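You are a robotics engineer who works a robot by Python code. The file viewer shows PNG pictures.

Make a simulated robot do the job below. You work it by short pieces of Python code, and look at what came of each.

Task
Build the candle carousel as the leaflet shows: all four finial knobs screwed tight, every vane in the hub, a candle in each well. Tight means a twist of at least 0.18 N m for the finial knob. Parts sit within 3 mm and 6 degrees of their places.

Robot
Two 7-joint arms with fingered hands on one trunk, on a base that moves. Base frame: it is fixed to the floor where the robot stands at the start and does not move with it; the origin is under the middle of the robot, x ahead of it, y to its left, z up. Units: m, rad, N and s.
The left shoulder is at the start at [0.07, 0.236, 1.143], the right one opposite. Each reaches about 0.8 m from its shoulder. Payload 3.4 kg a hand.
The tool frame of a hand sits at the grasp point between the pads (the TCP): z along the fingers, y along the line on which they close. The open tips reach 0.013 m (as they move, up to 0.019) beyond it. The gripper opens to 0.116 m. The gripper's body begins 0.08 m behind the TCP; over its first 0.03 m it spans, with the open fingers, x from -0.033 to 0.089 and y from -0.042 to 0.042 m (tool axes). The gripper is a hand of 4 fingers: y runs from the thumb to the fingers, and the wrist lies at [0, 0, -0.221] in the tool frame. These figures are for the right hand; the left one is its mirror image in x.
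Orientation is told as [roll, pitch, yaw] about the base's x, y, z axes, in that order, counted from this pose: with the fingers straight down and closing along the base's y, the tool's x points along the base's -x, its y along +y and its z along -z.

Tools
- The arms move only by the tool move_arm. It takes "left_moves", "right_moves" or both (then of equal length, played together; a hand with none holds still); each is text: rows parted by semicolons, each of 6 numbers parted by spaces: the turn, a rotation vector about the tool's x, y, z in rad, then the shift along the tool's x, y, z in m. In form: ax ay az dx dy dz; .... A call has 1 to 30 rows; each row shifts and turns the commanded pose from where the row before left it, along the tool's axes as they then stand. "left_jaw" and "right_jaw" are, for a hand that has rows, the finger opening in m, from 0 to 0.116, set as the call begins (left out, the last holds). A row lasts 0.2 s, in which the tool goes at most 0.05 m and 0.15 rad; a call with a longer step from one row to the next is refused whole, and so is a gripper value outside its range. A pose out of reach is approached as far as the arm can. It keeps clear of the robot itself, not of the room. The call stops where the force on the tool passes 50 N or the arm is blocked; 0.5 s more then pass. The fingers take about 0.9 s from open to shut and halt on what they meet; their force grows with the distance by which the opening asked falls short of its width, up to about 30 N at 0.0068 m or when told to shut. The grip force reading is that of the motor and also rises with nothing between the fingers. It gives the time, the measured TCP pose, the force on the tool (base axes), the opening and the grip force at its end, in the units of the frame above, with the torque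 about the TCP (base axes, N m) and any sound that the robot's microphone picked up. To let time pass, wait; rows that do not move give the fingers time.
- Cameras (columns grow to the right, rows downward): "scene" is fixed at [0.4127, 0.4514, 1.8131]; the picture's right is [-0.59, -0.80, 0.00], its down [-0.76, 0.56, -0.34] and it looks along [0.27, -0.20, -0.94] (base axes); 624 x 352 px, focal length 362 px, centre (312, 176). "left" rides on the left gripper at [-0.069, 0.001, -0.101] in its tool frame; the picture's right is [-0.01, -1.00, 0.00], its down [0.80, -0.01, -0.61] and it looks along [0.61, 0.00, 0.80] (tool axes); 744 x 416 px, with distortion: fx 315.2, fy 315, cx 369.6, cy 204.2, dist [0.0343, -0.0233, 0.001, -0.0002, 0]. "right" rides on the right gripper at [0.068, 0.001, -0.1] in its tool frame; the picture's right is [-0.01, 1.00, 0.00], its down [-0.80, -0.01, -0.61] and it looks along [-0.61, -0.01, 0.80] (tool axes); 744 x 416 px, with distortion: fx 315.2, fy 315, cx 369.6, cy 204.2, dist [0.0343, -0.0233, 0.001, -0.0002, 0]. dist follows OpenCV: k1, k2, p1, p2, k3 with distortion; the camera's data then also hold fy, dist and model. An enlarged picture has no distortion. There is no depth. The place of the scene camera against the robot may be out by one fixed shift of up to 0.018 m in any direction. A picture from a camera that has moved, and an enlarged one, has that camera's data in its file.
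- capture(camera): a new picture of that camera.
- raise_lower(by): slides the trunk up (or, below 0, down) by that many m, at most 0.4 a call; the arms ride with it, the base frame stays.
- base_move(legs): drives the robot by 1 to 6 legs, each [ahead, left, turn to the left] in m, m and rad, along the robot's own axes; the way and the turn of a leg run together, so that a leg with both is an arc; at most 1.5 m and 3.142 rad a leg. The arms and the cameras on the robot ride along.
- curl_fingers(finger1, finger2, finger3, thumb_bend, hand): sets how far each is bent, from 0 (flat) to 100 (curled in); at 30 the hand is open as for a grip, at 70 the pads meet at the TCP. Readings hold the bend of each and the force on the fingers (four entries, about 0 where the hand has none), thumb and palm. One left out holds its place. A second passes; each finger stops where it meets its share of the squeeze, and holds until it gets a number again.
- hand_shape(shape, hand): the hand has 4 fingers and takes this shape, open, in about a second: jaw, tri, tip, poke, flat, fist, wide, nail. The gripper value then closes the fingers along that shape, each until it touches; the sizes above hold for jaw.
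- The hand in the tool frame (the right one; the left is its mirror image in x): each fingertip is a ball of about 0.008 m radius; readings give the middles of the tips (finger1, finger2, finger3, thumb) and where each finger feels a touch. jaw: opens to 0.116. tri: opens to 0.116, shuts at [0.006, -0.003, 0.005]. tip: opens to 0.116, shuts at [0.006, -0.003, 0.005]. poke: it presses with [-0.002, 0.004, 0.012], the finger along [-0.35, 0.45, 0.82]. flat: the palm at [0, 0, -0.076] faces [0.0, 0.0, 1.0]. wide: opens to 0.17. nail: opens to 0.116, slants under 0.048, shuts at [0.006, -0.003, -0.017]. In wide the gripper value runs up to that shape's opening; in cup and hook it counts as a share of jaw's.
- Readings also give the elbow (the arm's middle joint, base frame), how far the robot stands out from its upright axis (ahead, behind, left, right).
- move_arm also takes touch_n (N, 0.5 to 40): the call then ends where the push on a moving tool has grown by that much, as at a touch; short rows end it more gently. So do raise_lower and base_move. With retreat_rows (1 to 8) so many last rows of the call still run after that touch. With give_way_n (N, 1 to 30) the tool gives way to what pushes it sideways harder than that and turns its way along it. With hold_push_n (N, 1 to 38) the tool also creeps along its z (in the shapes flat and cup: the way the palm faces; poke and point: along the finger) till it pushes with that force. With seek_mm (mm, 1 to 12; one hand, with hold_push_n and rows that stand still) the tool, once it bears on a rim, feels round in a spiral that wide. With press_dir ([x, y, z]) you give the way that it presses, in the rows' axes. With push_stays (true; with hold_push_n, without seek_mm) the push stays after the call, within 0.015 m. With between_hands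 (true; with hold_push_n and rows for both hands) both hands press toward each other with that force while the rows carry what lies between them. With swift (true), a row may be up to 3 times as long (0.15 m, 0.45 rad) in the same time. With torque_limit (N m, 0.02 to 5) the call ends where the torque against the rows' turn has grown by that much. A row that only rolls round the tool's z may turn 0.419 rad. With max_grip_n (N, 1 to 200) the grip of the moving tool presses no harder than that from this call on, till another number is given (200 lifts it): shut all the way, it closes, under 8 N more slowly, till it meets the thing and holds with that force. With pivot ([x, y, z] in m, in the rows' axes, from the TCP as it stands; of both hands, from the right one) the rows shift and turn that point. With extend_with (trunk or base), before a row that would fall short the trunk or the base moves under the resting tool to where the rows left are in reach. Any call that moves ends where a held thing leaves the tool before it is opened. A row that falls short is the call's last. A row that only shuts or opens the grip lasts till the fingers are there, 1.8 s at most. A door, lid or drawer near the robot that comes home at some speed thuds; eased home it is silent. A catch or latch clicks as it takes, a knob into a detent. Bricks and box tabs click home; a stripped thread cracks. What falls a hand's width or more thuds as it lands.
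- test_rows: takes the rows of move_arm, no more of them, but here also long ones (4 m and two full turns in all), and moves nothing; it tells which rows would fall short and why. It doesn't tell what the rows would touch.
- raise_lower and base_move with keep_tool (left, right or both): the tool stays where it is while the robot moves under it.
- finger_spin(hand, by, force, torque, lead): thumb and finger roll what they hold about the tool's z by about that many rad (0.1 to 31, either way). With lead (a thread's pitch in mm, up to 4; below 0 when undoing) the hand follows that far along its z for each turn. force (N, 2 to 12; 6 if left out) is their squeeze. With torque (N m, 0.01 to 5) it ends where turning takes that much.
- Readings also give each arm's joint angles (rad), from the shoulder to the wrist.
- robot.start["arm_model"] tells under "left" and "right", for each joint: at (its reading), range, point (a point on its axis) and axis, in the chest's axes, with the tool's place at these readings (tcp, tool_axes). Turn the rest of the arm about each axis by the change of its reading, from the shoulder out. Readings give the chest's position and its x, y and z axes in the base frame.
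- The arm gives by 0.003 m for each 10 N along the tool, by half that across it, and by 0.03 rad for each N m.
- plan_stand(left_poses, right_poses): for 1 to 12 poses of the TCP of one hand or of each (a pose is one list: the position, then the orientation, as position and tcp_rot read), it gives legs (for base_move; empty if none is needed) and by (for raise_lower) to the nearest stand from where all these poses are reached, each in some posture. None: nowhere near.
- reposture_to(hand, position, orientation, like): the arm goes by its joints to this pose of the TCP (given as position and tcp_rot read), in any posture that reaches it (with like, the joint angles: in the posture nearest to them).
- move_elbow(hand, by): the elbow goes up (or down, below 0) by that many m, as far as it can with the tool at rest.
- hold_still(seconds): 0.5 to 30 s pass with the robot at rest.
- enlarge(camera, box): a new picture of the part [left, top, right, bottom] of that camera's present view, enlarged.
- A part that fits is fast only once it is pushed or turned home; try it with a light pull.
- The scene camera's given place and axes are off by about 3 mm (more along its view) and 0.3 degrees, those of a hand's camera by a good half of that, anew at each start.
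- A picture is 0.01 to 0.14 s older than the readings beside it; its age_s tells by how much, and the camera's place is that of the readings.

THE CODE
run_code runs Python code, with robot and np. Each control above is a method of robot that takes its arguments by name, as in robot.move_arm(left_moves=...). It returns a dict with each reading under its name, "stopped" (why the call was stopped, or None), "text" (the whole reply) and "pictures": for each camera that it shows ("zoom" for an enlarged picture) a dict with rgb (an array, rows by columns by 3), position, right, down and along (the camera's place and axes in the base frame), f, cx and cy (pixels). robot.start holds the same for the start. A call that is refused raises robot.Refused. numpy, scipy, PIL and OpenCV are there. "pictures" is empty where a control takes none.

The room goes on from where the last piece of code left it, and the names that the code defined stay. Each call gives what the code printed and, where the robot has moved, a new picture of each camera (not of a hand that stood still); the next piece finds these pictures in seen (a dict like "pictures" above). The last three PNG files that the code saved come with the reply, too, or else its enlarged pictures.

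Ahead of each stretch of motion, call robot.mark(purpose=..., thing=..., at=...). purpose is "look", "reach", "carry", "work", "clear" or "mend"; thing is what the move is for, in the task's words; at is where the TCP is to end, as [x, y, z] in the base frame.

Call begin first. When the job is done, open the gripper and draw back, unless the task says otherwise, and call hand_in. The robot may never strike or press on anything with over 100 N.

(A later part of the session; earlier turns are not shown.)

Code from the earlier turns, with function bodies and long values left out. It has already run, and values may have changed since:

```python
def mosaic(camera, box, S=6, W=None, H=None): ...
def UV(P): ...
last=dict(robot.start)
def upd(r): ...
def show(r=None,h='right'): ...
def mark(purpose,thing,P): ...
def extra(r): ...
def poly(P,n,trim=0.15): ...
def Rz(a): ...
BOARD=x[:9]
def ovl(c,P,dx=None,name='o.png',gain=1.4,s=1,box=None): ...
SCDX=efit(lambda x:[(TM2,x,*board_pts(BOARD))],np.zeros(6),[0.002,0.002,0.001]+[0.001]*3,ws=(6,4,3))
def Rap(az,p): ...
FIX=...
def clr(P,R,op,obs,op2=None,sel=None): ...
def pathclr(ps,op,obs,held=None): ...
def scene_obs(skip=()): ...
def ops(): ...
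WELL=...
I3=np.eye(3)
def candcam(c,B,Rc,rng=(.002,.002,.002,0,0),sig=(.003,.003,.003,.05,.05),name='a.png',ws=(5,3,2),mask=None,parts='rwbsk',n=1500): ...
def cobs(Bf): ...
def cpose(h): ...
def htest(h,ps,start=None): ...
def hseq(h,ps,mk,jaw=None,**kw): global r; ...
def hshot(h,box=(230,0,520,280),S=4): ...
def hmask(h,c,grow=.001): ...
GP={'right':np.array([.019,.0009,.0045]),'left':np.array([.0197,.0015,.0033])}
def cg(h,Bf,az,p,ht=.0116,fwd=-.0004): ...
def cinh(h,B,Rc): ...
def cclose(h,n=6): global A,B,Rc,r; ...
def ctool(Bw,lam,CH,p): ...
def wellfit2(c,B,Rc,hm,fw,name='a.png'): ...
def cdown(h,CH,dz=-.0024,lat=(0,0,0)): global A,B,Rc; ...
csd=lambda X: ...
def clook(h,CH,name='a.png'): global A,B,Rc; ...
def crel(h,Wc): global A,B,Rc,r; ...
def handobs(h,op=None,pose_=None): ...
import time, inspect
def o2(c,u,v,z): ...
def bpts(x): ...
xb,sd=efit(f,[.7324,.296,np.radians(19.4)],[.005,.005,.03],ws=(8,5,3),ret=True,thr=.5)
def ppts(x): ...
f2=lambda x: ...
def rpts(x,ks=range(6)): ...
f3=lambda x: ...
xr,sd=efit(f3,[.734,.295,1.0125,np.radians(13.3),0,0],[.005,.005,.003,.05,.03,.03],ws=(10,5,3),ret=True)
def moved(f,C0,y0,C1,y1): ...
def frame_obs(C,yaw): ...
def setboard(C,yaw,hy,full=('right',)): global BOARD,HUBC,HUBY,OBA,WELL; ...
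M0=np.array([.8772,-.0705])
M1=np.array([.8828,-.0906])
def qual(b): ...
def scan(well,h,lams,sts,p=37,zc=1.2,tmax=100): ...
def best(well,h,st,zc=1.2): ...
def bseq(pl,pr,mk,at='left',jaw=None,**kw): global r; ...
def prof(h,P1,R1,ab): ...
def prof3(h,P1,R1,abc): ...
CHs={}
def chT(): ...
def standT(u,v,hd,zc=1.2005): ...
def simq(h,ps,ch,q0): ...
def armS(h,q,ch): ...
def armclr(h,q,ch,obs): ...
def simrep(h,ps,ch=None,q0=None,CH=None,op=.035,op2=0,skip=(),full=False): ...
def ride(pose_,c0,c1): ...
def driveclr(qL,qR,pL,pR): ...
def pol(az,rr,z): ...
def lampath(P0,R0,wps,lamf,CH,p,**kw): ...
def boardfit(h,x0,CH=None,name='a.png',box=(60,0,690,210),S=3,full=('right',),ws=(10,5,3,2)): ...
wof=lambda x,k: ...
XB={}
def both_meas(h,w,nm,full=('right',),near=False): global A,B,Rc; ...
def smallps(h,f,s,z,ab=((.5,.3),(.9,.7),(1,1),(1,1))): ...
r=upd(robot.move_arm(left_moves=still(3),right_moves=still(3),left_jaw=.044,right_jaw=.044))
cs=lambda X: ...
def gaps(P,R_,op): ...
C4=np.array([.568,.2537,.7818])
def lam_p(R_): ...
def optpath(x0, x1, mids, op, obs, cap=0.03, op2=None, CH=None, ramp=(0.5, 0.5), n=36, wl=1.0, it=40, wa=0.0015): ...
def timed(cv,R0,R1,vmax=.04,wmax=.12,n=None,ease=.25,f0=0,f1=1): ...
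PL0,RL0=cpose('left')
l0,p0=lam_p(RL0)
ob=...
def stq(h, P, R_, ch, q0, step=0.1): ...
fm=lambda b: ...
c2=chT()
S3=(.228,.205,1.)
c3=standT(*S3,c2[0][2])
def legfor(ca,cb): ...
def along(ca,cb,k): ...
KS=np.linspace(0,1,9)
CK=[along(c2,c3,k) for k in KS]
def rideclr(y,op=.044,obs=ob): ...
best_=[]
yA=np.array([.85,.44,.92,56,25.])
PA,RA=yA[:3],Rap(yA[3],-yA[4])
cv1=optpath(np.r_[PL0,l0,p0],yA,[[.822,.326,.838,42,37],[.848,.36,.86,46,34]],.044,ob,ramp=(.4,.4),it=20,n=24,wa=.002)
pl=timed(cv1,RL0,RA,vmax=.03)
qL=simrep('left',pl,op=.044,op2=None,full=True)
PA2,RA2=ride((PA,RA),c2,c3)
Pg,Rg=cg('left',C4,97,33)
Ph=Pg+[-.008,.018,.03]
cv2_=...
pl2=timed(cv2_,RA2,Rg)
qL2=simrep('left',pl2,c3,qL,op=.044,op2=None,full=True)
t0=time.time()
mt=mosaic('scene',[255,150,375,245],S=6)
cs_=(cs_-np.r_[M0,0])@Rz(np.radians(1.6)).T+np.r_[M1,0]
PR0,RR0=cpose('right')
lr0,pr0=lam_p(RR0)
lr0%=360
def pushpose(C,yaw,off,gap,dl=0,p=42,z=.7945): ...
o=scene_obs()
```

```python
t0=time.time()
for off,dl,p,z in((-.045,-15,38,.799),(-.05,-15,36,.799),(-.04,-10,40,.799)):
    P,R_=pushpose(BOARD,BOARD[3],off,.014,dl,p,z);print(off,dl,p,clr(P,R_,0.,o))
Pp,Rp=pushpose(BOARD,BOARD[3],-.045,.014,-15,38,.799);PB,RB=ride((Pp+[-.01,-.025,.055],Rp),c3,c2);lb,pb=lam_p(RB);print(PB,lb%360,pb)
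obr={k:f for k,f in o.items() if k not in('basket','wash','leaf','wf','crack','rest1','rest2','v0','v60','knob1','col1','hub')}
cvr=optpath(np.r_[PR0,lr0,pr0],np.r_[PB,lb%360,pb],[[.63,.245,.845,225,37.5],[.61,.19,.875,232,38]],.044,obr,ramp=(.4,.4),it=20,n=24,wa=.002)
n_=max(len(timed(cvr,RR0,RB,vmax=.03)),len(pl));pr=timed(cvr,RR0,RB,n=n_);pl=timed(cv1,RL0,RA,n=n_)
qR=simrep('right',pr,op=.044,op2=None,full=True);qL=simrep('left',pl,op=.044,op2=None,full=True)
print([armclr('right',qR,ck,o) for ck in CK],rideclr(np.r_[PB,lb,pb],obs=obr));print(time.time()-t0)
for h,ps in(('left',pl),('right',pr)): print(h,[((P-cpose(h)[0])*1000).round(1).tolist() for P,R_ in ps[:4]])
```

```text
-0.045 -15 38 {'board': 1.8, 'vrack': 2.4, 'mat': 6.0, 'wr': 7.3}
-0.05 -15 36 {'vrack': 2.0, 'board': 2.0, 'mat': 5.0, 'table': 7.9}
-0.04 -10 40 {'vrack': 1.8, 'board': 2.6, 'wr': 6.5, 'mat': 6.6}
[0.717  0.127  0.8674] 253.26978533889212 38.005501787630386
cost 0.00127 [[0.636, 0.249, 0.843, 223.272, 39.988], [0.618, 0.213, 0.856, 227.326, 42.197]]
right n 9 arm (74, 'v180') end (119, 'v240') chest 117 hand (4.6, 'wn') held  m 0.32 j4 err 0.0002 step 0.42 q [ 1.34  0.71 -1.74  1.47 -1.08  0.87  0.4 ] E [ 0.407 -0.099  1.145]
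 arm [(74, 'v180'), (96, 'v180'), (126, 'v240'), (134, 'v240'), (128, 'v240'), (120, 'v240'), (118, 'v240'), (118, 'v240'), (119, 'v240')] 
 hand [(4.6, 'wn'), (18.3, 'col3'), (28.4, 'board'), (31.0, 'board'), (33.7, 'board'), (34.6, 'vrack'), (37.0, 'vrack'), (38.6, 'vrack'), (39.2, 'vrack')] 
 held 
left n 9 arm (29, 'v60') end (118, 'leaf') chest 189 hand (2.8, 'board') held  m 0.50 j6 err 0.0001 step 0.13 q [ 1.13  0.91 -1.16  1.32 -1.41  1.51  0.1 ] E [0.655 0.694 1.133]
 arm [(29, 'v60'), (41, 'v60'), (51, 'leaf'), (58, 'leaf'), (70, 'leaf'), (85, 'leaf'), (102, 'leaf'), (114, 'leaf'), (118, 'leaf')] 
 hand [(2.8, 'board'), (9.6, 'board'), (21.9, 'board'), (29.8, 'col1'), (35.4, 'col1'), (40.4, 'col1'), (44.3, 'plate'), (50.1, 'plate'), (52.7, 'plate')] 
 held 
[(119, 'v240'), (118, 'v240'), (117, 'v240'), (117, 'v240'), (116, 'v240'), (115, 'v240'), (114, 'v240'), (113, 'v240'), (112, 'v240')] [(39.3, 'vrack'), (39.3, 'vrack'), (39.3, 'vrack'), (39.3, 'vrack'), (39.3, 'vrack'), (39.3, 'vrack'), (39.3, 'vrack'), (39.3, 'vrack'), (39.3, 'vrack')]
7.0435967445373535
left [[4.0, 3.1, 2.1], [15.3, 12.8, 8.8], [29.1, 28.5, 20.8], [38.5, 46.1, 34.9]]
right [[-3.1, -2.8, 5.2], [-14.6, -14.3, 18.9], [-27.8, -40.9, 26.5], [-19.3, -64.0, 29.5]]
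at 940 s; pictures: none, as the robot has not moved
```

```python
pr=timed(cvr,RR0,RB,n=13);pl=timed(cv1,RL0,RA,n=13)
pl=[(P+[0,0,.0015*max(0,1-i/4)],R_) for i,(P,R_) in enumerate(pl)]
qR=simrep('right',pr,op=.044,op2=None);qL=simrep('left',pl,op=.044,op2=None)
bseq(pl,pr,('clear','candle'));print(r['stopped'])
o=scene_obs()
for h in('left','right'):
    q=np.array(last[h+'_joint angles']);print(h,UV(np.array(last[h+'_elbow'])),min(armclr(h,q,ck,o) for ck in CK),min(rideclr(np.r_[cpose(h)[0],lam_p(cpose(h)[1])],obs=o)))
SC=mosaic('scene',[180,150,350,310],S=6);SC['kind']='scene';SC['dx']=SCDX
ovl(SC,np.r_[bpts(xb)[0],rpts(xr)[0]],SCDX,'a.png',gain=1.5);
```

```text
right n 13 arm (70, 'v180') end (119, 'v240') chest 117 hand (2.2, 'wn') held  m 0.32 j4 err 0.0002 step 0.29 q [ 1.33  0.71 -1.72  1.46 -1.09  0.87  0.41] E [ 0.407 -0.099  1.144]
left n 13 arm (28, 'v60') end (118, 'leaf') chest 190 hand (2.6, 'wf') held  m 0.49 j6 err 0.0002 step 0.09 q [ 1.13  0.91 -1.16  1.32 -1.41  1.51  0.1 ] E [0.655 0.695 1.133]
left uvz [0.8534 0.442  0.9205] rpy [-0.1 24.8 56.1] w 0.0432 gf 0.1 F [-0.4  0.1 -0.3] M [-0.01, -0.02, 0.0] ff [0.1, 0.0, 0.0, 0.0, 0.0, 0.1] q [ 1.13  0.92 -1.16  1.34 -1.41  1.51  0.11] zc 1.2029 t 942.9 stop None
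right uvz [0.7161 0.13   0.866 ] rpy [  0.1 -38.3  72.9] w 0.0442 gf 0.0 F [0.4 0.8 0.5] M [-0.01, -0.03, -0.02] ff [0.1, 0.0, 0.0, 0.1, 0.0, 0.1] q [ 1.32  0.73 -1.72  1.49 -1.1   0.87  0.41] zc 1.2029 t 942.9 stop None
None
left [0.6516 0.6992 1.1349] (118, 'v60') (39.4, 'wash')
right [ 0.4015 -0.1018  1.1419] (114, 'v240') (37.8, 'vrack')
at 943 s; pictures: scene, right, left, a.png
```

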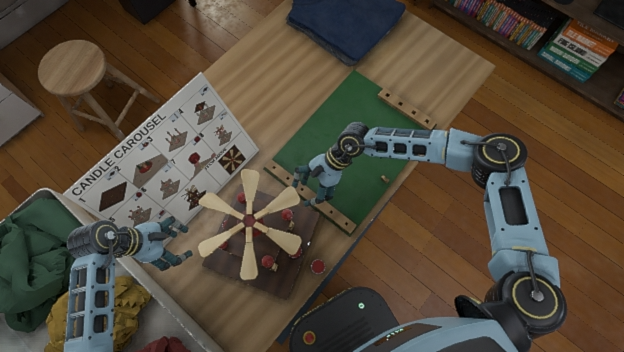

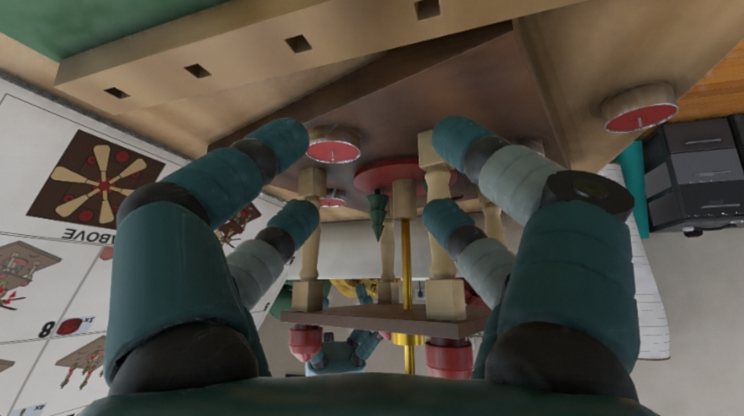

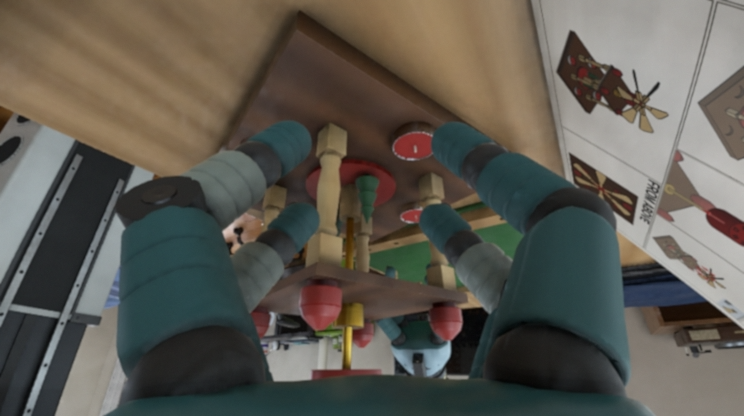

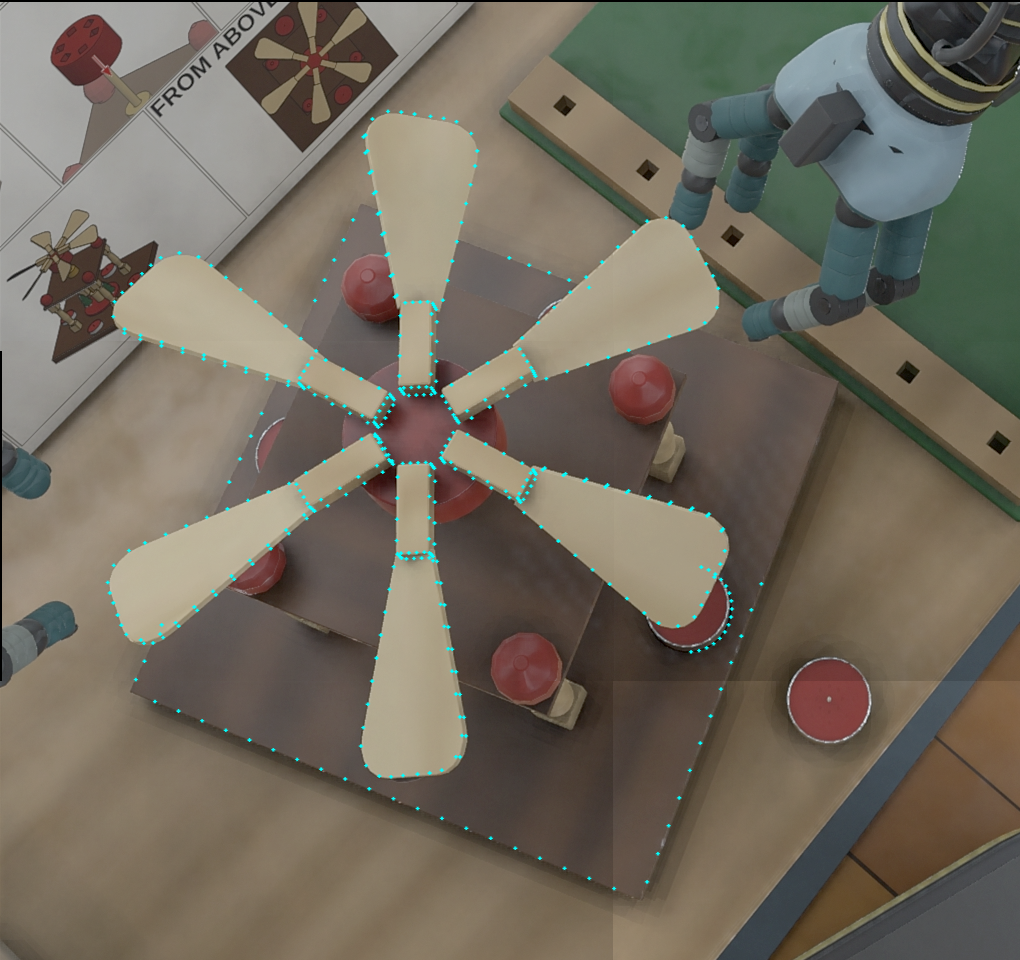

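```python
c2=chT();vv,th,ha=legfor(c2,c3);print(vv,th)
mark('reach','candle',ride(cpose('left'),c2,c3)[0]);r=upd(robot.base_move(legs=[[round(vv[0],4),round(vv[1],4),round(th,4)]]));print(r['stopped']);extra(r)
c3=chT();print(c3[0],np.degrees(np.arctan2(c3[1][1,0],c3[1][0,0])))
for h in('left','right'): show(h=h)
XB['left']=boardfit('left',BOARD[:4].copy(),None,'a.png',box=(120,0,620,260),full=('right','near','far'),ws=(14,8,4,2))
XB['right']=boardfit('right',BOARD[:4].copy(),None,'b.png',box=(120,0,620,260),full=('right','near','far'),ws=(14,8,4,2))
```

```text
[-0.0213 -0.1722  0.    ] 0.3715262037321355
None
[0.2278 0.2096 1.202 ] 0.7277200398890477
left uvz [0.7401 0.4821 0.9202] rpy [-0.1 24.8 77.1] w 0.0432 gf 0.1 F [-0.6 -0.2  0.2] M [-0.01, -0.03, -0.01] ff [0.0, 0.1, 0.0, 0.1, 0.0, 0.0] q [ 1.13  0.92 -1.16  1.34 -1.41  1.51  0.11] zc 1.202 t 945.1 stop None
right uvz [0.724  0.1402 0.8649] rpy [  0.1 -38.1  93.9] w 0.0442 gf 0.1 F [ 0.7 -0.2  0.1] M [-0.01, 0.01, -0.02] ff [0.0, 0.0, 0.1, 0.0, 0.0, 0.1] q [ 1.32  0.74 -1.72  1.49 -1.1   0.87  0.41] zc 1.202 t 945.1 stop None
efit n 139 inl 122 med 0.33
left board [0.7349 0.2973 0.8017 0.3343] yaw 19.16 sd [0.11 0.15 0.16 1.09]
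efit n 84 inl 82 med 0.19
right board [0.7346 0.2966 0.8031 0.34  ] yaw 19.48 sd [0.13 0.15 0.11 0.92]
at 945 s; pictures: scene, right, left, a.png, b.png
```

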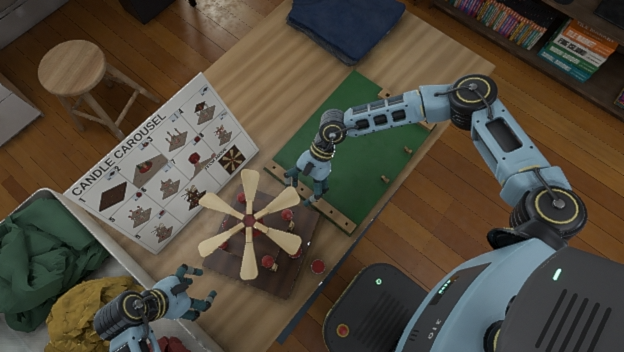

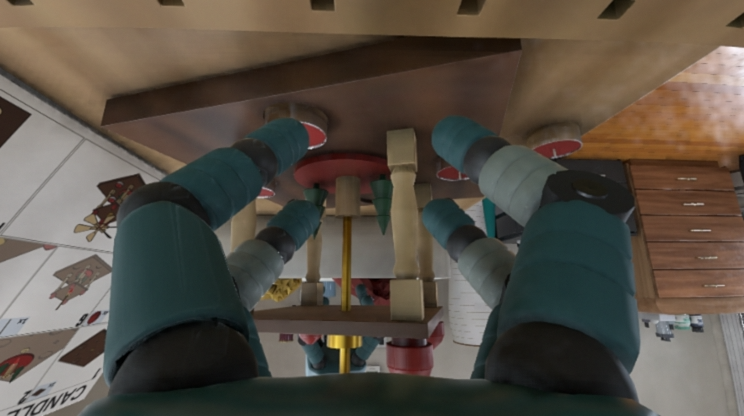

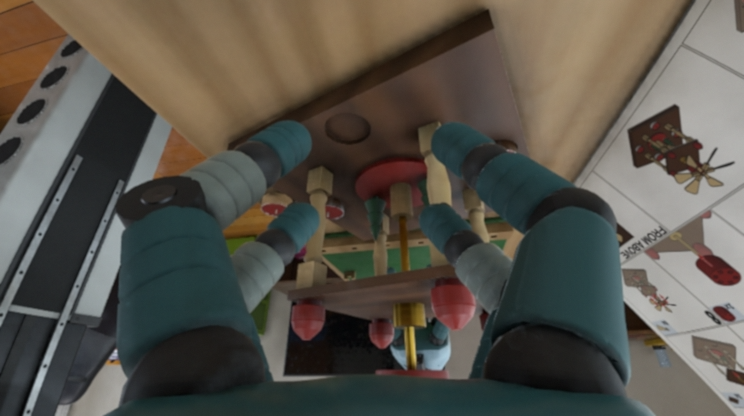

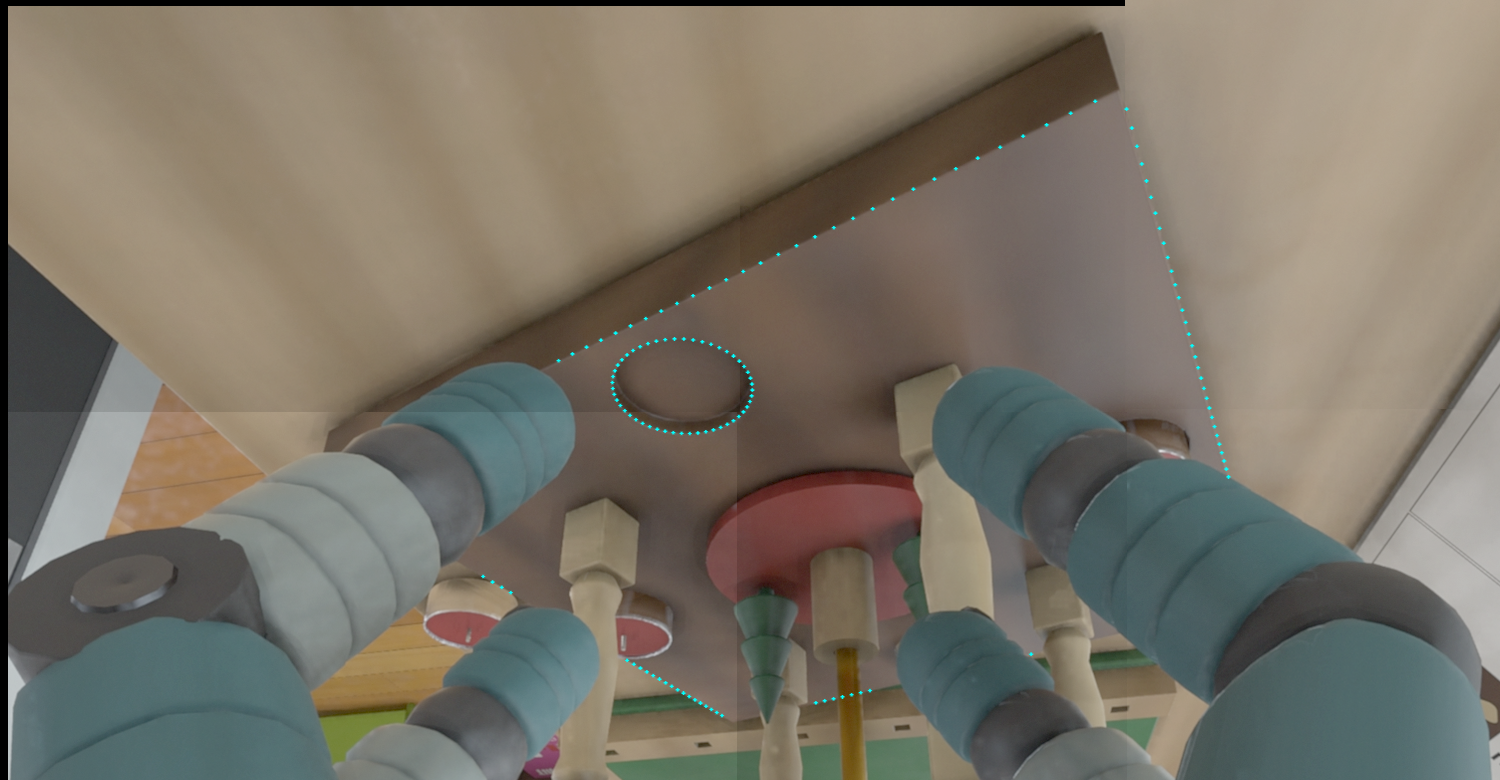

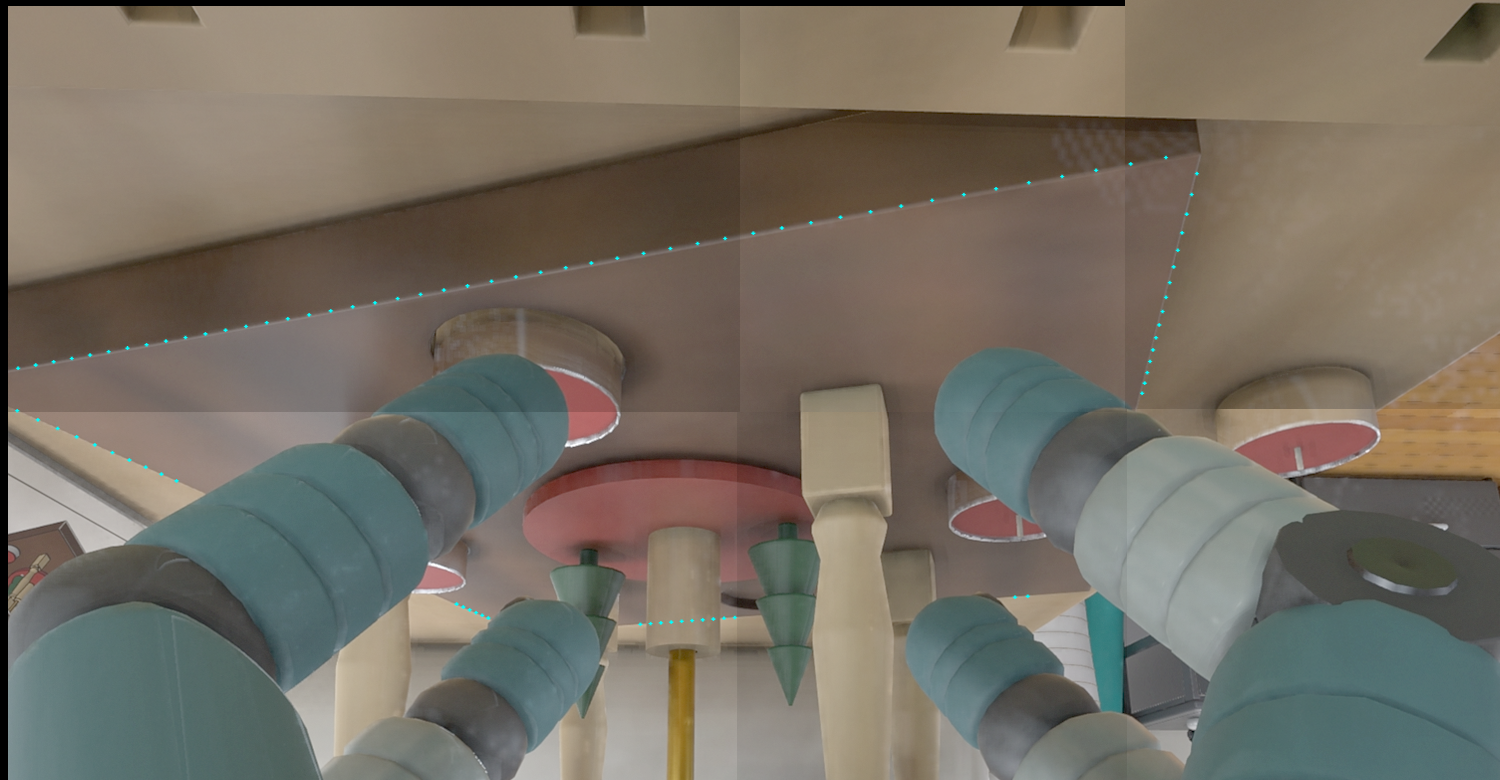

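```python
t0=time.time();PL0,RL0=cpose('left');ob={k:f for k,f in scene_obs().items() if k not in('mat','vrack','crack','rest1','rest2','wr','v240','v300','knob0','hub','leaf','col0')}
for lam,p in((106,34),(114,35)):
    Pg,Rg=cg('left',C4,lam,p);Ph=Pg+[-.008,.014,.028]
    cv2_=optpath(np.r_[PL0,lam_p(RL0)],np.r_[Ph,lam,p],[[.647,.43,.905,88,28],[.558,.355,.885,100,32]],.044,ob,ramp=(.4,.4),it=15,n=28,wa=.003)
    pl2=timed(cv2_,RL0,Rg);qL2=simrep('left',pl2,op=.044,op2=None,full=True)
    qL3=simrep('left',[(Ph+(Pg-Ph)*k,Rg) for k in(.3,.6,1)],None,qL2,op=.044,op2=None);print(clr(Pg,Rg,.044,ob),htest('left',pl2)[:200])
print(time.time()-t0)
```

```text
cost 0.0025 [[0.638, 0.425, 0.902, 89.08, 29.118], [0.556, 0.342, 0.884, 100.177, 32.566]]
left n 12 arm (41, 'v120') end (41, 'v120') chest 108 hand (17.9, 'board') held  m 0.16 j4 err 0.0001 step 0.23 q [ 0.7   0.94 -1.35  2.22 -2.24  0.89  1.52] E [0.412 0.651 1.065]
 arm [(120, 'v60'), (116, 'v60'), (117, 'v60'), (117, 'v120'), (109, 'v120'), (103, 'v120'), (96, 'v120'), (85, 'v120'), (63, 'v120'), (48, 'v120'), (42, 'v120'), (41, 'v120')] 
 hand [(37.1, 'wash'), (34.4, 'wash'), (33.1, 'wash'), (38.6, 'wash'), (36.8, 'v120'), (32.5, 'col2'), (29.7, 'plate'), (30.3, 'plate'), (38.1, 'plate'), (26.4, 'board'), (19.6, 'board'), (17.9, 'board')] 
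 held 
left n 3 arm (39, 'v120') end (41, 'v120') chest 110 hand (1.0, 'c4') held  m 0.32 j4 err 0.0000 step 0.05 q [ 0.68  0.85 -1.38  2.11 -2.28  0.85  1.5 ] E [0.419 0.634 1.049]
{'c4': 1.0, 'table': 2.9, 'board': 3.3, 'wn': 15.0} every row is in reach
left fingertips at the last pose, as now bent (base frame): [[0.458, 0.373, 0.82], [0.474, 0.346, 0.842], [0.526, 0.375, 0.843], [0.511, 0.402, 0.821]]
cost 0.00255 [[0.641, 0.427, 0.9, 91.443, 28.927], [0.56, 0.344, 0.883, 105.255, 32.457]]
left n 12 arm (56, 'v120') end (56, 'v120') chest 94 hand (17.9, 'board') held  m 0.13 j4 err 0.0002 step 0.26 q [ 0.66  0.95 -1.35  2.26 -2.4   0.88  1.73] E [0.405 0.652 1.061]
 arm [(120, 'v60'), (116, 'v60'), (117, 'v60'), (116, 'v120'), (109, 'v120'), (103, 'v120'), (98, 'v120'), (88, 'v120'), (71, 'v120'), (60, 'v120'), (56, 'v120'), (56, 'v120')] 
 hand [(36.9, 'wash'), (33.8, 'wash'), (32.0, 'wash'), (37.4, 'wash'), (38.8, 'v120'), (33.7, 'col2'), (29.5, 'plate'), (29.9, 'plate'), (36.1, 'plate'), (26.0, 'board'), (19.4, 'board'), (17.9, 'board')] 
 held 
left n 3 arm (54, 'v120') end (55, 'v120') chest 96 hand (1.0, 'c4') held  m 0.28 j4 err 0.0000 step 0.05 q [ 0.63  0.86 -1.38  2.15 -2.45  0.85  1.72] E [0.412 0.636 1.044]
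{'c4': 1.0, 'table': 2.9, 'board': 4.4, 'wn': 14.7} every row is in reach
left fingertips at the last pose, as now bent (base frame): [[0.461, 0.369, 0.82], [0.48, 0.344, 0.843], [0.527, 0.381, 0.843], [0.509, 0.405, 0.821]]
11.934723138809204
at 945 s; pictures: scene
```

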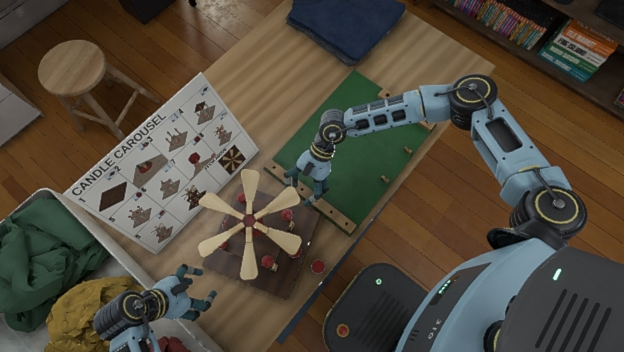

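```python
Pg,Rg=cg('left',C4,111,34.5);Ph=Pg+[-.005,.010,.022]
cv2_=optpath(np.r_[PL0,lam_p(RL0)],np.r_[Ph,111,34.5],[[.64,.426,.9,90,29],[.558,.343,.882,103,32.5]],.045,ob,ramp=(.4,.4),it=15,n=28,wa=.003)
pl2=timed(cv2_,RL0,Rg,vmax=.033);qL2=simrep('left',pl2,op=.045,op2=None,full=True);print(GP)
hseq('left',pl2,('reach','candle'));print(r['stopped'],UV(np.array(last['left_elbow'])),armclr('left',np.array(last['left_joint angles']),chT(),scene_obs()))
h='left';A=hshot(h);B,Rc=candcam(A,C4,I3,rng=(.005,.005,.002,0,0),sig=(.003,.003,.002,.003,.003),name='a.png',mask=hmask(h,A),n=3000);cinh(h,B,Rc)
XB[h]=boardfit(h,XB[h],None,'b.png',box=(120,0,700,260),full=('right','near','far'),ws=(14,8,4,2))
```

```text
cost 0.00266 [[0.628, 0.419, 0.897, 91.985, 29.509], [0.553, 0.33, 0.879, 104.439, 32.707]]
left n 14 arm (47, 'v120') end (47, 'v120') chest 100 hand (13.3, 'board') held  m 0.14 j4 err 0.0002 step 0.22 q [ 0.67  0.92 -1.35  2.22 -2.35  0.88  1.65] E [0.411 0.647 1.058]
 arm [(120, 'v60'), (117, 'v60'), (116, 'v60'), (119, 'wash'), (113, 'v120'), (107, 'v120'), (102, 'v120'), (97, 'v120'), (89, 'v120'), (74, 'v120'), (59, 'v120'), (51, 'v120'), (48, 'v120'), (47, 'v120')] 
 hand [(37.2, 'wash'), (34.6, 'wash'), (31.8, 'wash'), (32.6, 'wash'), (40.2, 'wash'), (37.8, 'v120'), (32.2, 'col2'), (29.3, 'plate'), (30.1, 'plate'), (35.5, 'plate'), (30.0, 'board'), (19.4, 'board'), (14.4, 'board'), (13.3, 'board')] 
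 held 
{'right': array([0.019 , 0.0009, 0.0045]), 'left': array([0.0197, 0.0015, 0.0033])}
left uvz [0.568  0.251  0.8289] rpy [ -0.3  34.7 111.1] w 0.0432 gf 0.1 F [-0.4 -0.4  0.7] M [0.01, -0.03, -0.01] ff [0.1, 0.0, 0.0, 0.1, 0.1, 0.0] q [ 0.64  0.92 -1.34  2.23 -2.37  0.88  1.65] zc 1.203 t 948.5 stop None
None [0.4057 0.6499 1.059 ] (52, 'v120')
efit n 124 inl 97 med 0.45
candle [0.5667 0.2547 0.7806] axis [ 0.001 -0.     1.   ] sd [0.06 0.12 0.11 2.04 2.01]
pinch - candle axis mm: forward -10.41 side -0.30 height 35.06 tilt 34.7 roll 0.1
efit n 22 inl 18 med 0.22
left board [0.7352 0.2975 0.8015 0.3369] yaw 19.3 sd [1.95 3.23 1.06 1.41]
at 949 s; pictures: scene, left, a.png, b.png
```

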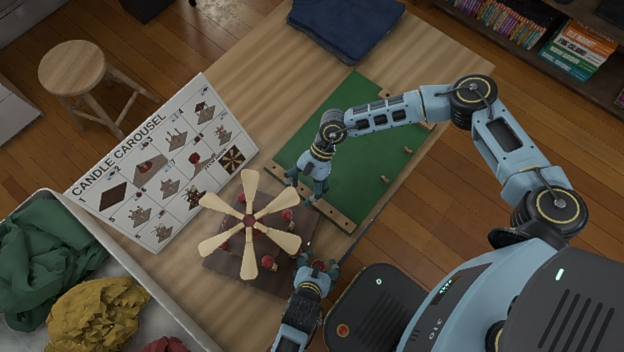

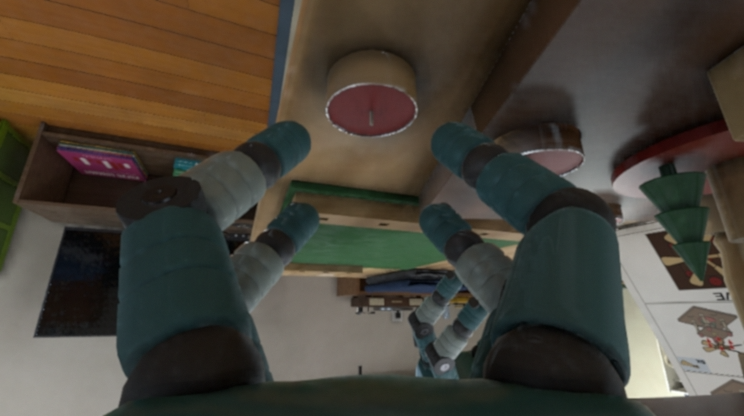

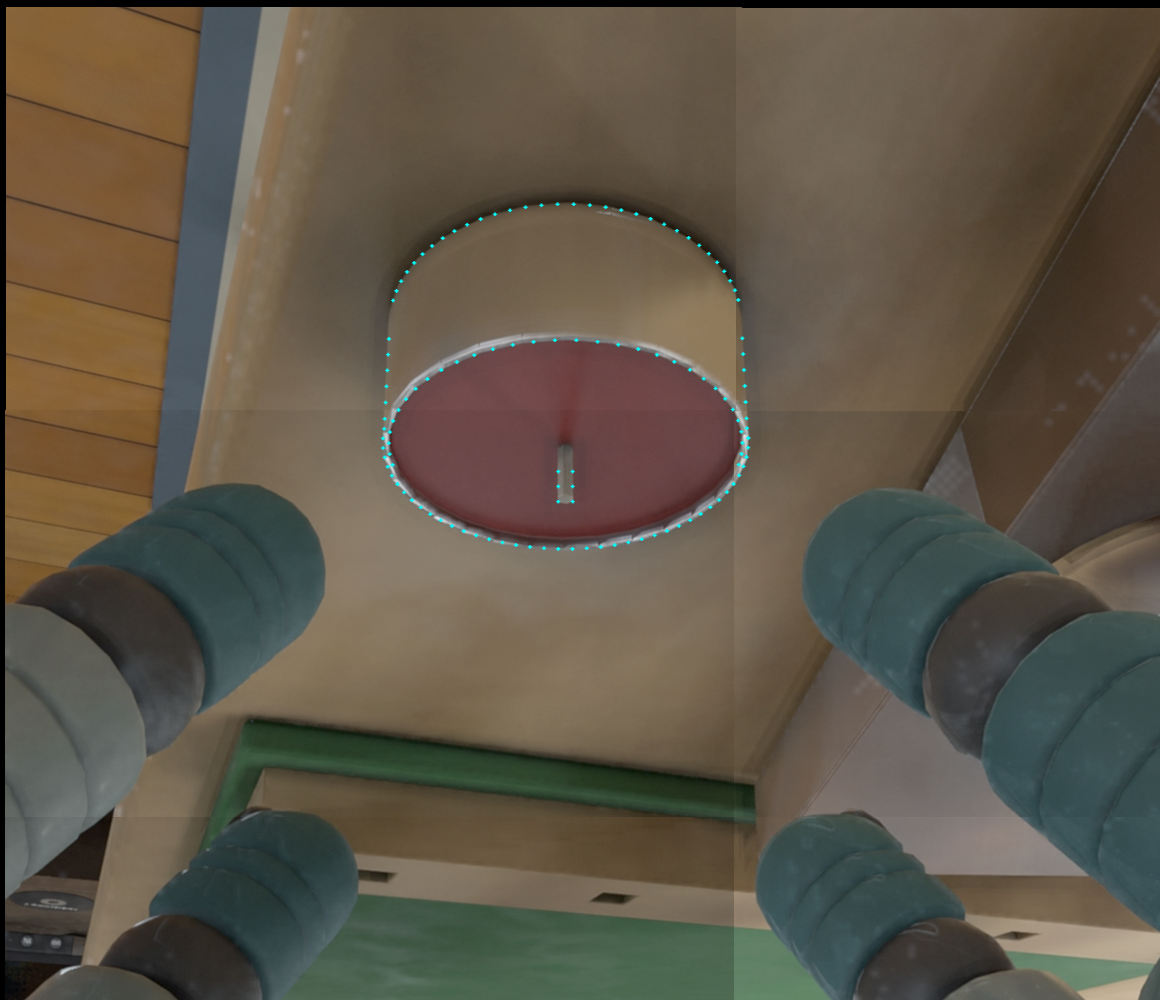

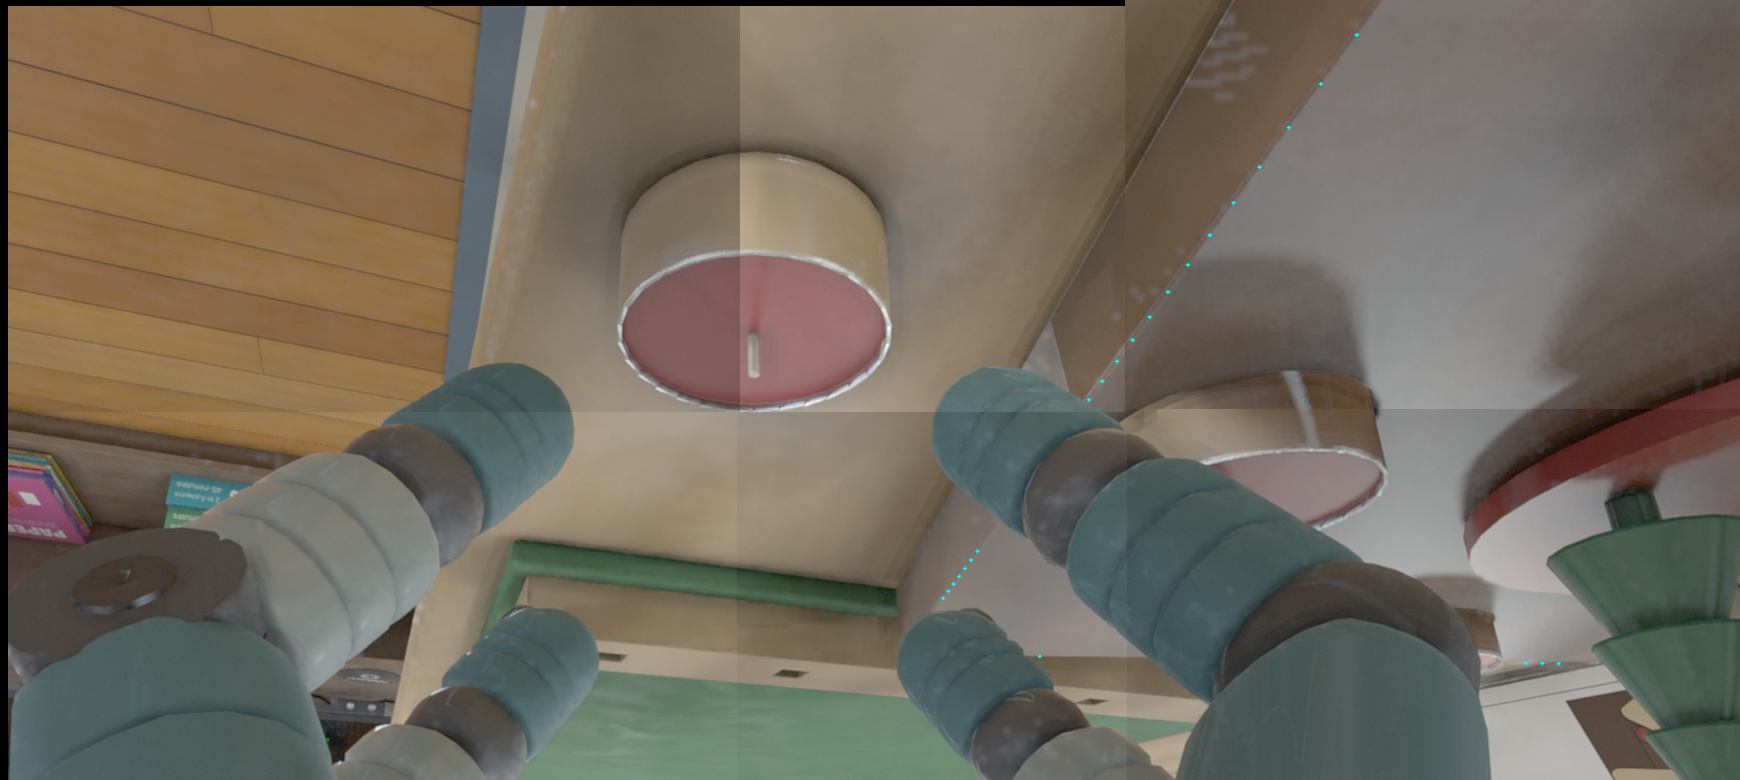

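```python
P1,R1=cg(h,B,111.1,34.7,ht=.0117,fwd=-.0004);ps=prof(h,P1,R1,((.25,.12),(.6,.35),(.88,.6),(1,.82),(1,1),(1,1)))
ob2=dict(ob);ob2['c4']=cobs(B);ob2.pop('table');print(pathclr(ps,.0435,ob2),clr(P1,R1,.0435,ob2))
hseq(h,ps,('reach','candle'),touch_n=3);print(r['stopped'])
A=hshot(h);B,Rc=candcam(A,B,I3,rng=(.003,.003,.002,0,0),sig=(.003,.003,.002,.003,.003),name='a.png',mask=hmask(h,A),n=2000);cinh(h,B,Rc);
```

```text
[('c4', 11.7), ('c4', 7.0), ('c4', 2.9), ('c4', 1.3), ('c4', 1.3), ('c4', 1.3)] {'c4': 1.3, 'board': 4.3, 'wn': 15.9, 'col2': 46.7}
left uvz [0.5705 0.2421 0.8069] rpy [ -0.3  34.7 111.1] w 0.0432 gf 0.0 F [-0.6 -0.2 -1.2] M [-0.02, -0.03, -0.01] ff [0.0, 0.0, 0.0, 0.1, 0.1, 0.1] q [ 0.61  0.86 -1.35  2.15 -2.41  0.85  1.64] zc 1.203 t 950.1 stop None
None
efit n 114 inl 60 med 0.93
candle [0.5678 0.2533 0.7799] axis [ 0.001 -0.001  1.   ] sd [0.06 0.14 0.1  1.98 2.13]
pinch - candle axis mm: forward -1.52 side -0.13 height 12.61 tilt 34.8 roll 0.2
at 950 s; pictures: scene, left, a.png
```

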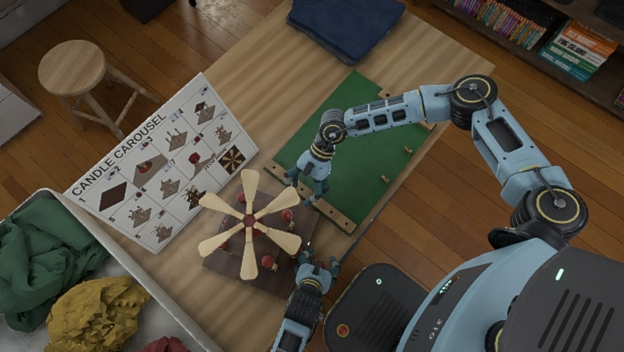

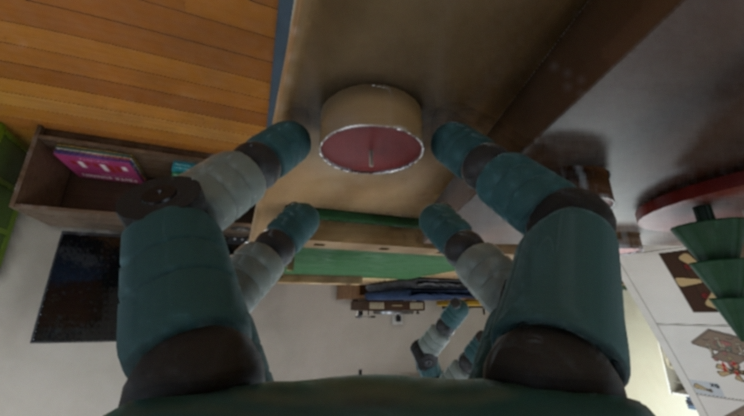

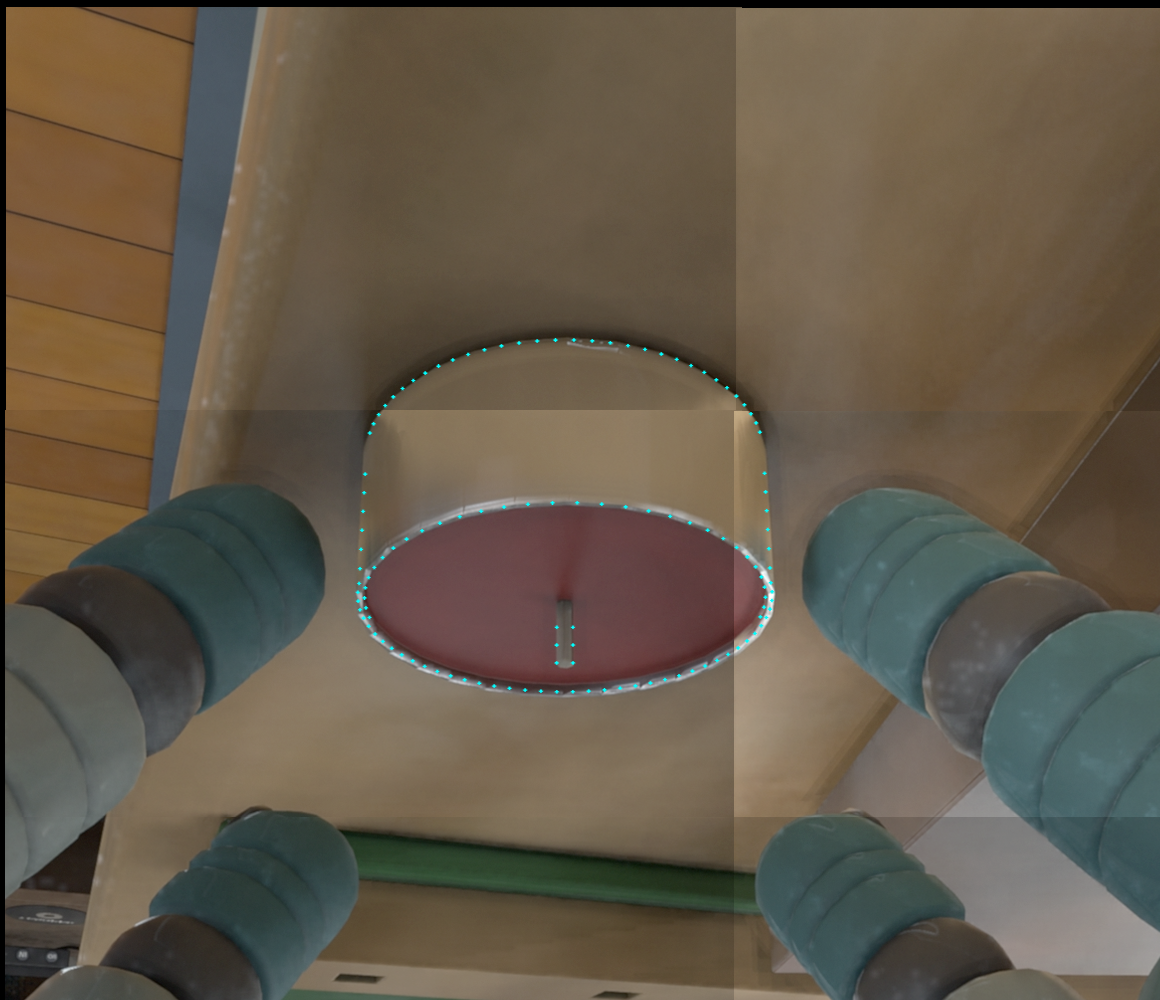

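```python
P0,R0=cpose(h);fw=R0[:,2]*[1,1,0];fw/=np.linalg.norm(fw)
Bq=B-fw*.001+[0,0,.0008];Bq,Rq=candcam(A,Bq,I3,rng=None,sig=(.003,.003,.002,.003,.003),name=None,mask=hmask(h,A),ws=(4,3,2));CHq=cinh(h,Bq,Rq)
d=P0+R0@GP[h]-Bq
if abs(d@fw)<.0012 and .0108<d[2]<.0123:
    B,Rc=Bq,Rq;CHs[h]=cclose(h)
```

```text
efit n 123 inl 76 med 0.82
candle [0.5675 0.2542 0.7808] axis [0.    0.001 1.   ] sd [0.05 0.11 0.08 1.9  1.91]
pinch - candle axis mm: forward -0.56 side -0.13 height 11.76 tilt 34.6 roll 0.2
left uvz [0.5704 0.2422 0.8069] rpy [ -0.3  34.7 111.1] w 0.0232 gf 6.0 F [ 0.7 -0.6 -0.2] M [-0.02, -0.02, 0.0] ff [5.5, 0.0, 0.1, 0.0, 5.5, 0.0] q [ 0.61  0.86 -1.35  2.15 -2.41  0.85  1.64] zc 1.203 t 952.3 stop None
  >> left_touch: [[-0.0188, 0.0212, 0.0049], -, -, [-0.0186, -0.0174, 0.0046]]
  >> right_mean force: [0.14, 0.21, -0.31]
[[-0.0192, 0.0264, 0.0045], [0.0186, 0.006, 0.0015], [0.0197, -0.0072, 0.0024], [-0.0195, -0.0231, 0.0048]] [57.0, 71.0, 71.0, 60.0]
efit n 94 inl 61 med 0.65
candle [0.5657 0.2533 0.7807] axis [ 0.008 -0.014  1.   ] sd [0.07 0.16 0.11 2.37 2.63]
pinch - candle axis mm: forward -1.03 side 1.74 height 11.82 tilt 35.6 roll 0.3
at 952 s; pictures: scene, left, a.png
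```

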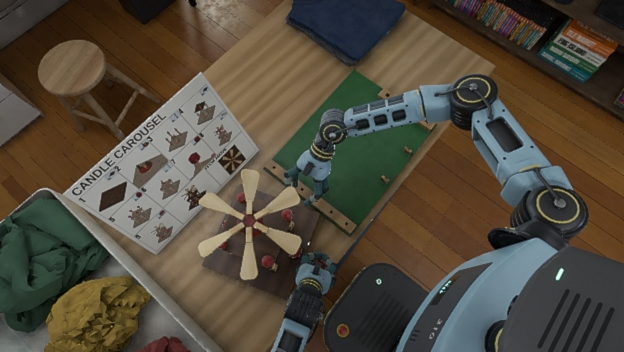

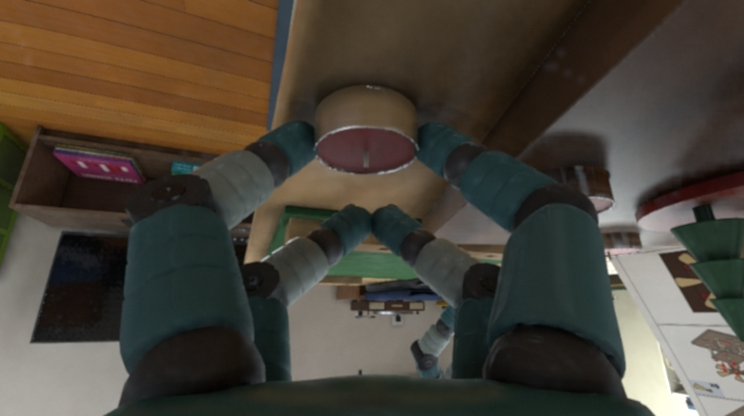

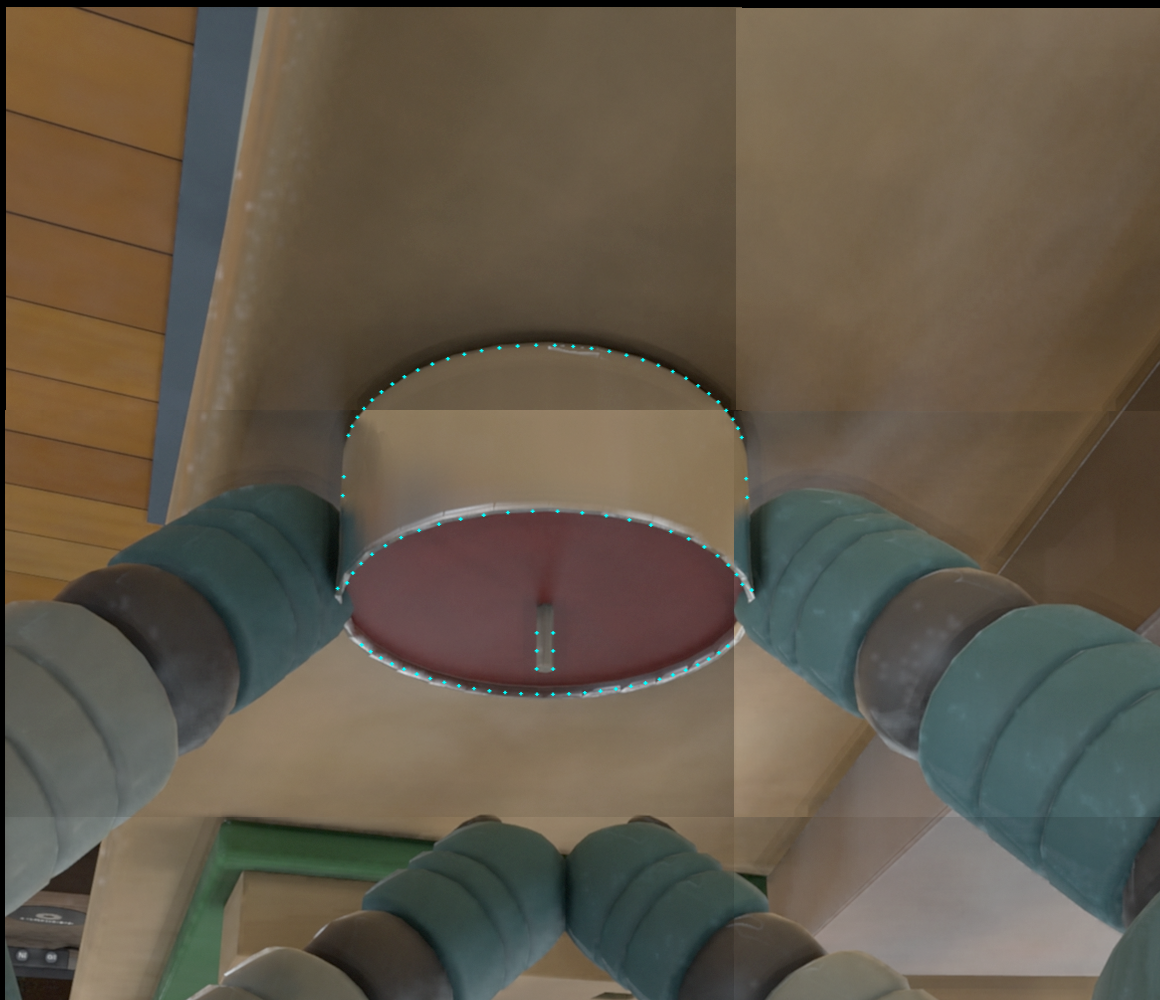

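```python
t0=time.time();FIX.pop('c4');PL0,RL0=cpose(h);CHs[h]=(CHs[h][0],RL0.T@I3)
ob={k:f for k,f in scene_obs().items() if k not in('mat','vrack','crack','rest1','rest2','wr','v240','v300','knob0','hub','leaf','col0')}
Pw,Rw=ctool(WELL['left']+[0,0,.012],106,CHs[h],34.7);ra=np.array([np.cos(np.radians(112)),np.sin(np.radians(112)),0]);Pw2=Pw+ra*.006+[0,0,.004]
cv3=optpath(np.r_[PL0,lam_p(RL0)],np.r_[Pw2,106,34.7],[[.562,.255,.84,111,34.7],[.57,.36,.862,108,34.7],[.655,.41,.86,106,34.7]],.035,ob,op2=0,CH=CHs[h],cap=.025,ramp=(.5,.3),it=20,n=30,wa=.004)
p3=timed(cv3,RL0,Rw,vmax=.03);simrep(h,p3,CH=CHs[h],full=True);print(htest(h,p3)[:100],time.time()-t0)
```

```text
cost 0.00156 [[0.556, 0.263, 0.83, 111.154, 34.427], [0.585, 0.349, 0.858, 109.546, 34.378], [0.657, 0.397, 0.858, 107.415, 34.585]]
left n 13 arm (45, 'v120') end (45, 'v120') chest 93 hand (4.7, 'table') held (3, 'table') m 0.19 j4 err 0.0001 step 0.15 q [ 0.86  1.01 -1.22  1.72 -1.53  0.89  0.75] E [0.421 0.665 1.101]
 arm [(52, 'v120'), (54, 'v120'), (60, 'v120'), (66, 'v120'), (73, 'v120'), (82, 'v120'), (86, 'v120'), (89, 'v120'), (78, 'wash'), (70, 'v120'), (56, 'v120'), (48, 'v120'), (45, 'v120')] 
 hand [(4.7, 'table'), (13.6, 'table'), (24.2, 'board'), (24.9, 'board'), (26.9, 'board'), (27.3, 'plate'), (29.4, 'col2'), (24.5, 'col2'), (27.9, 'col2'), (24.5, 'col2'), (23.1, 'board'), (19.3, 'board'), (18.0, 'board')] 
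 held [(3, 'table'), (11, 'table'), (25, 'table'), (32, 'board'), (27, 'board'), (29, 'board'), (31, 'board'), (33, 'board'), (32, 'board'), (27, 'board'), (21, 'board'), (17, 'board'), (16, 'board')]
every row is in reach
left fingertips at the last pose, as now bent (base frame): [[0.57, 0.531, 0.8 8.807944059371948
at 952 s; pictures: scene
```

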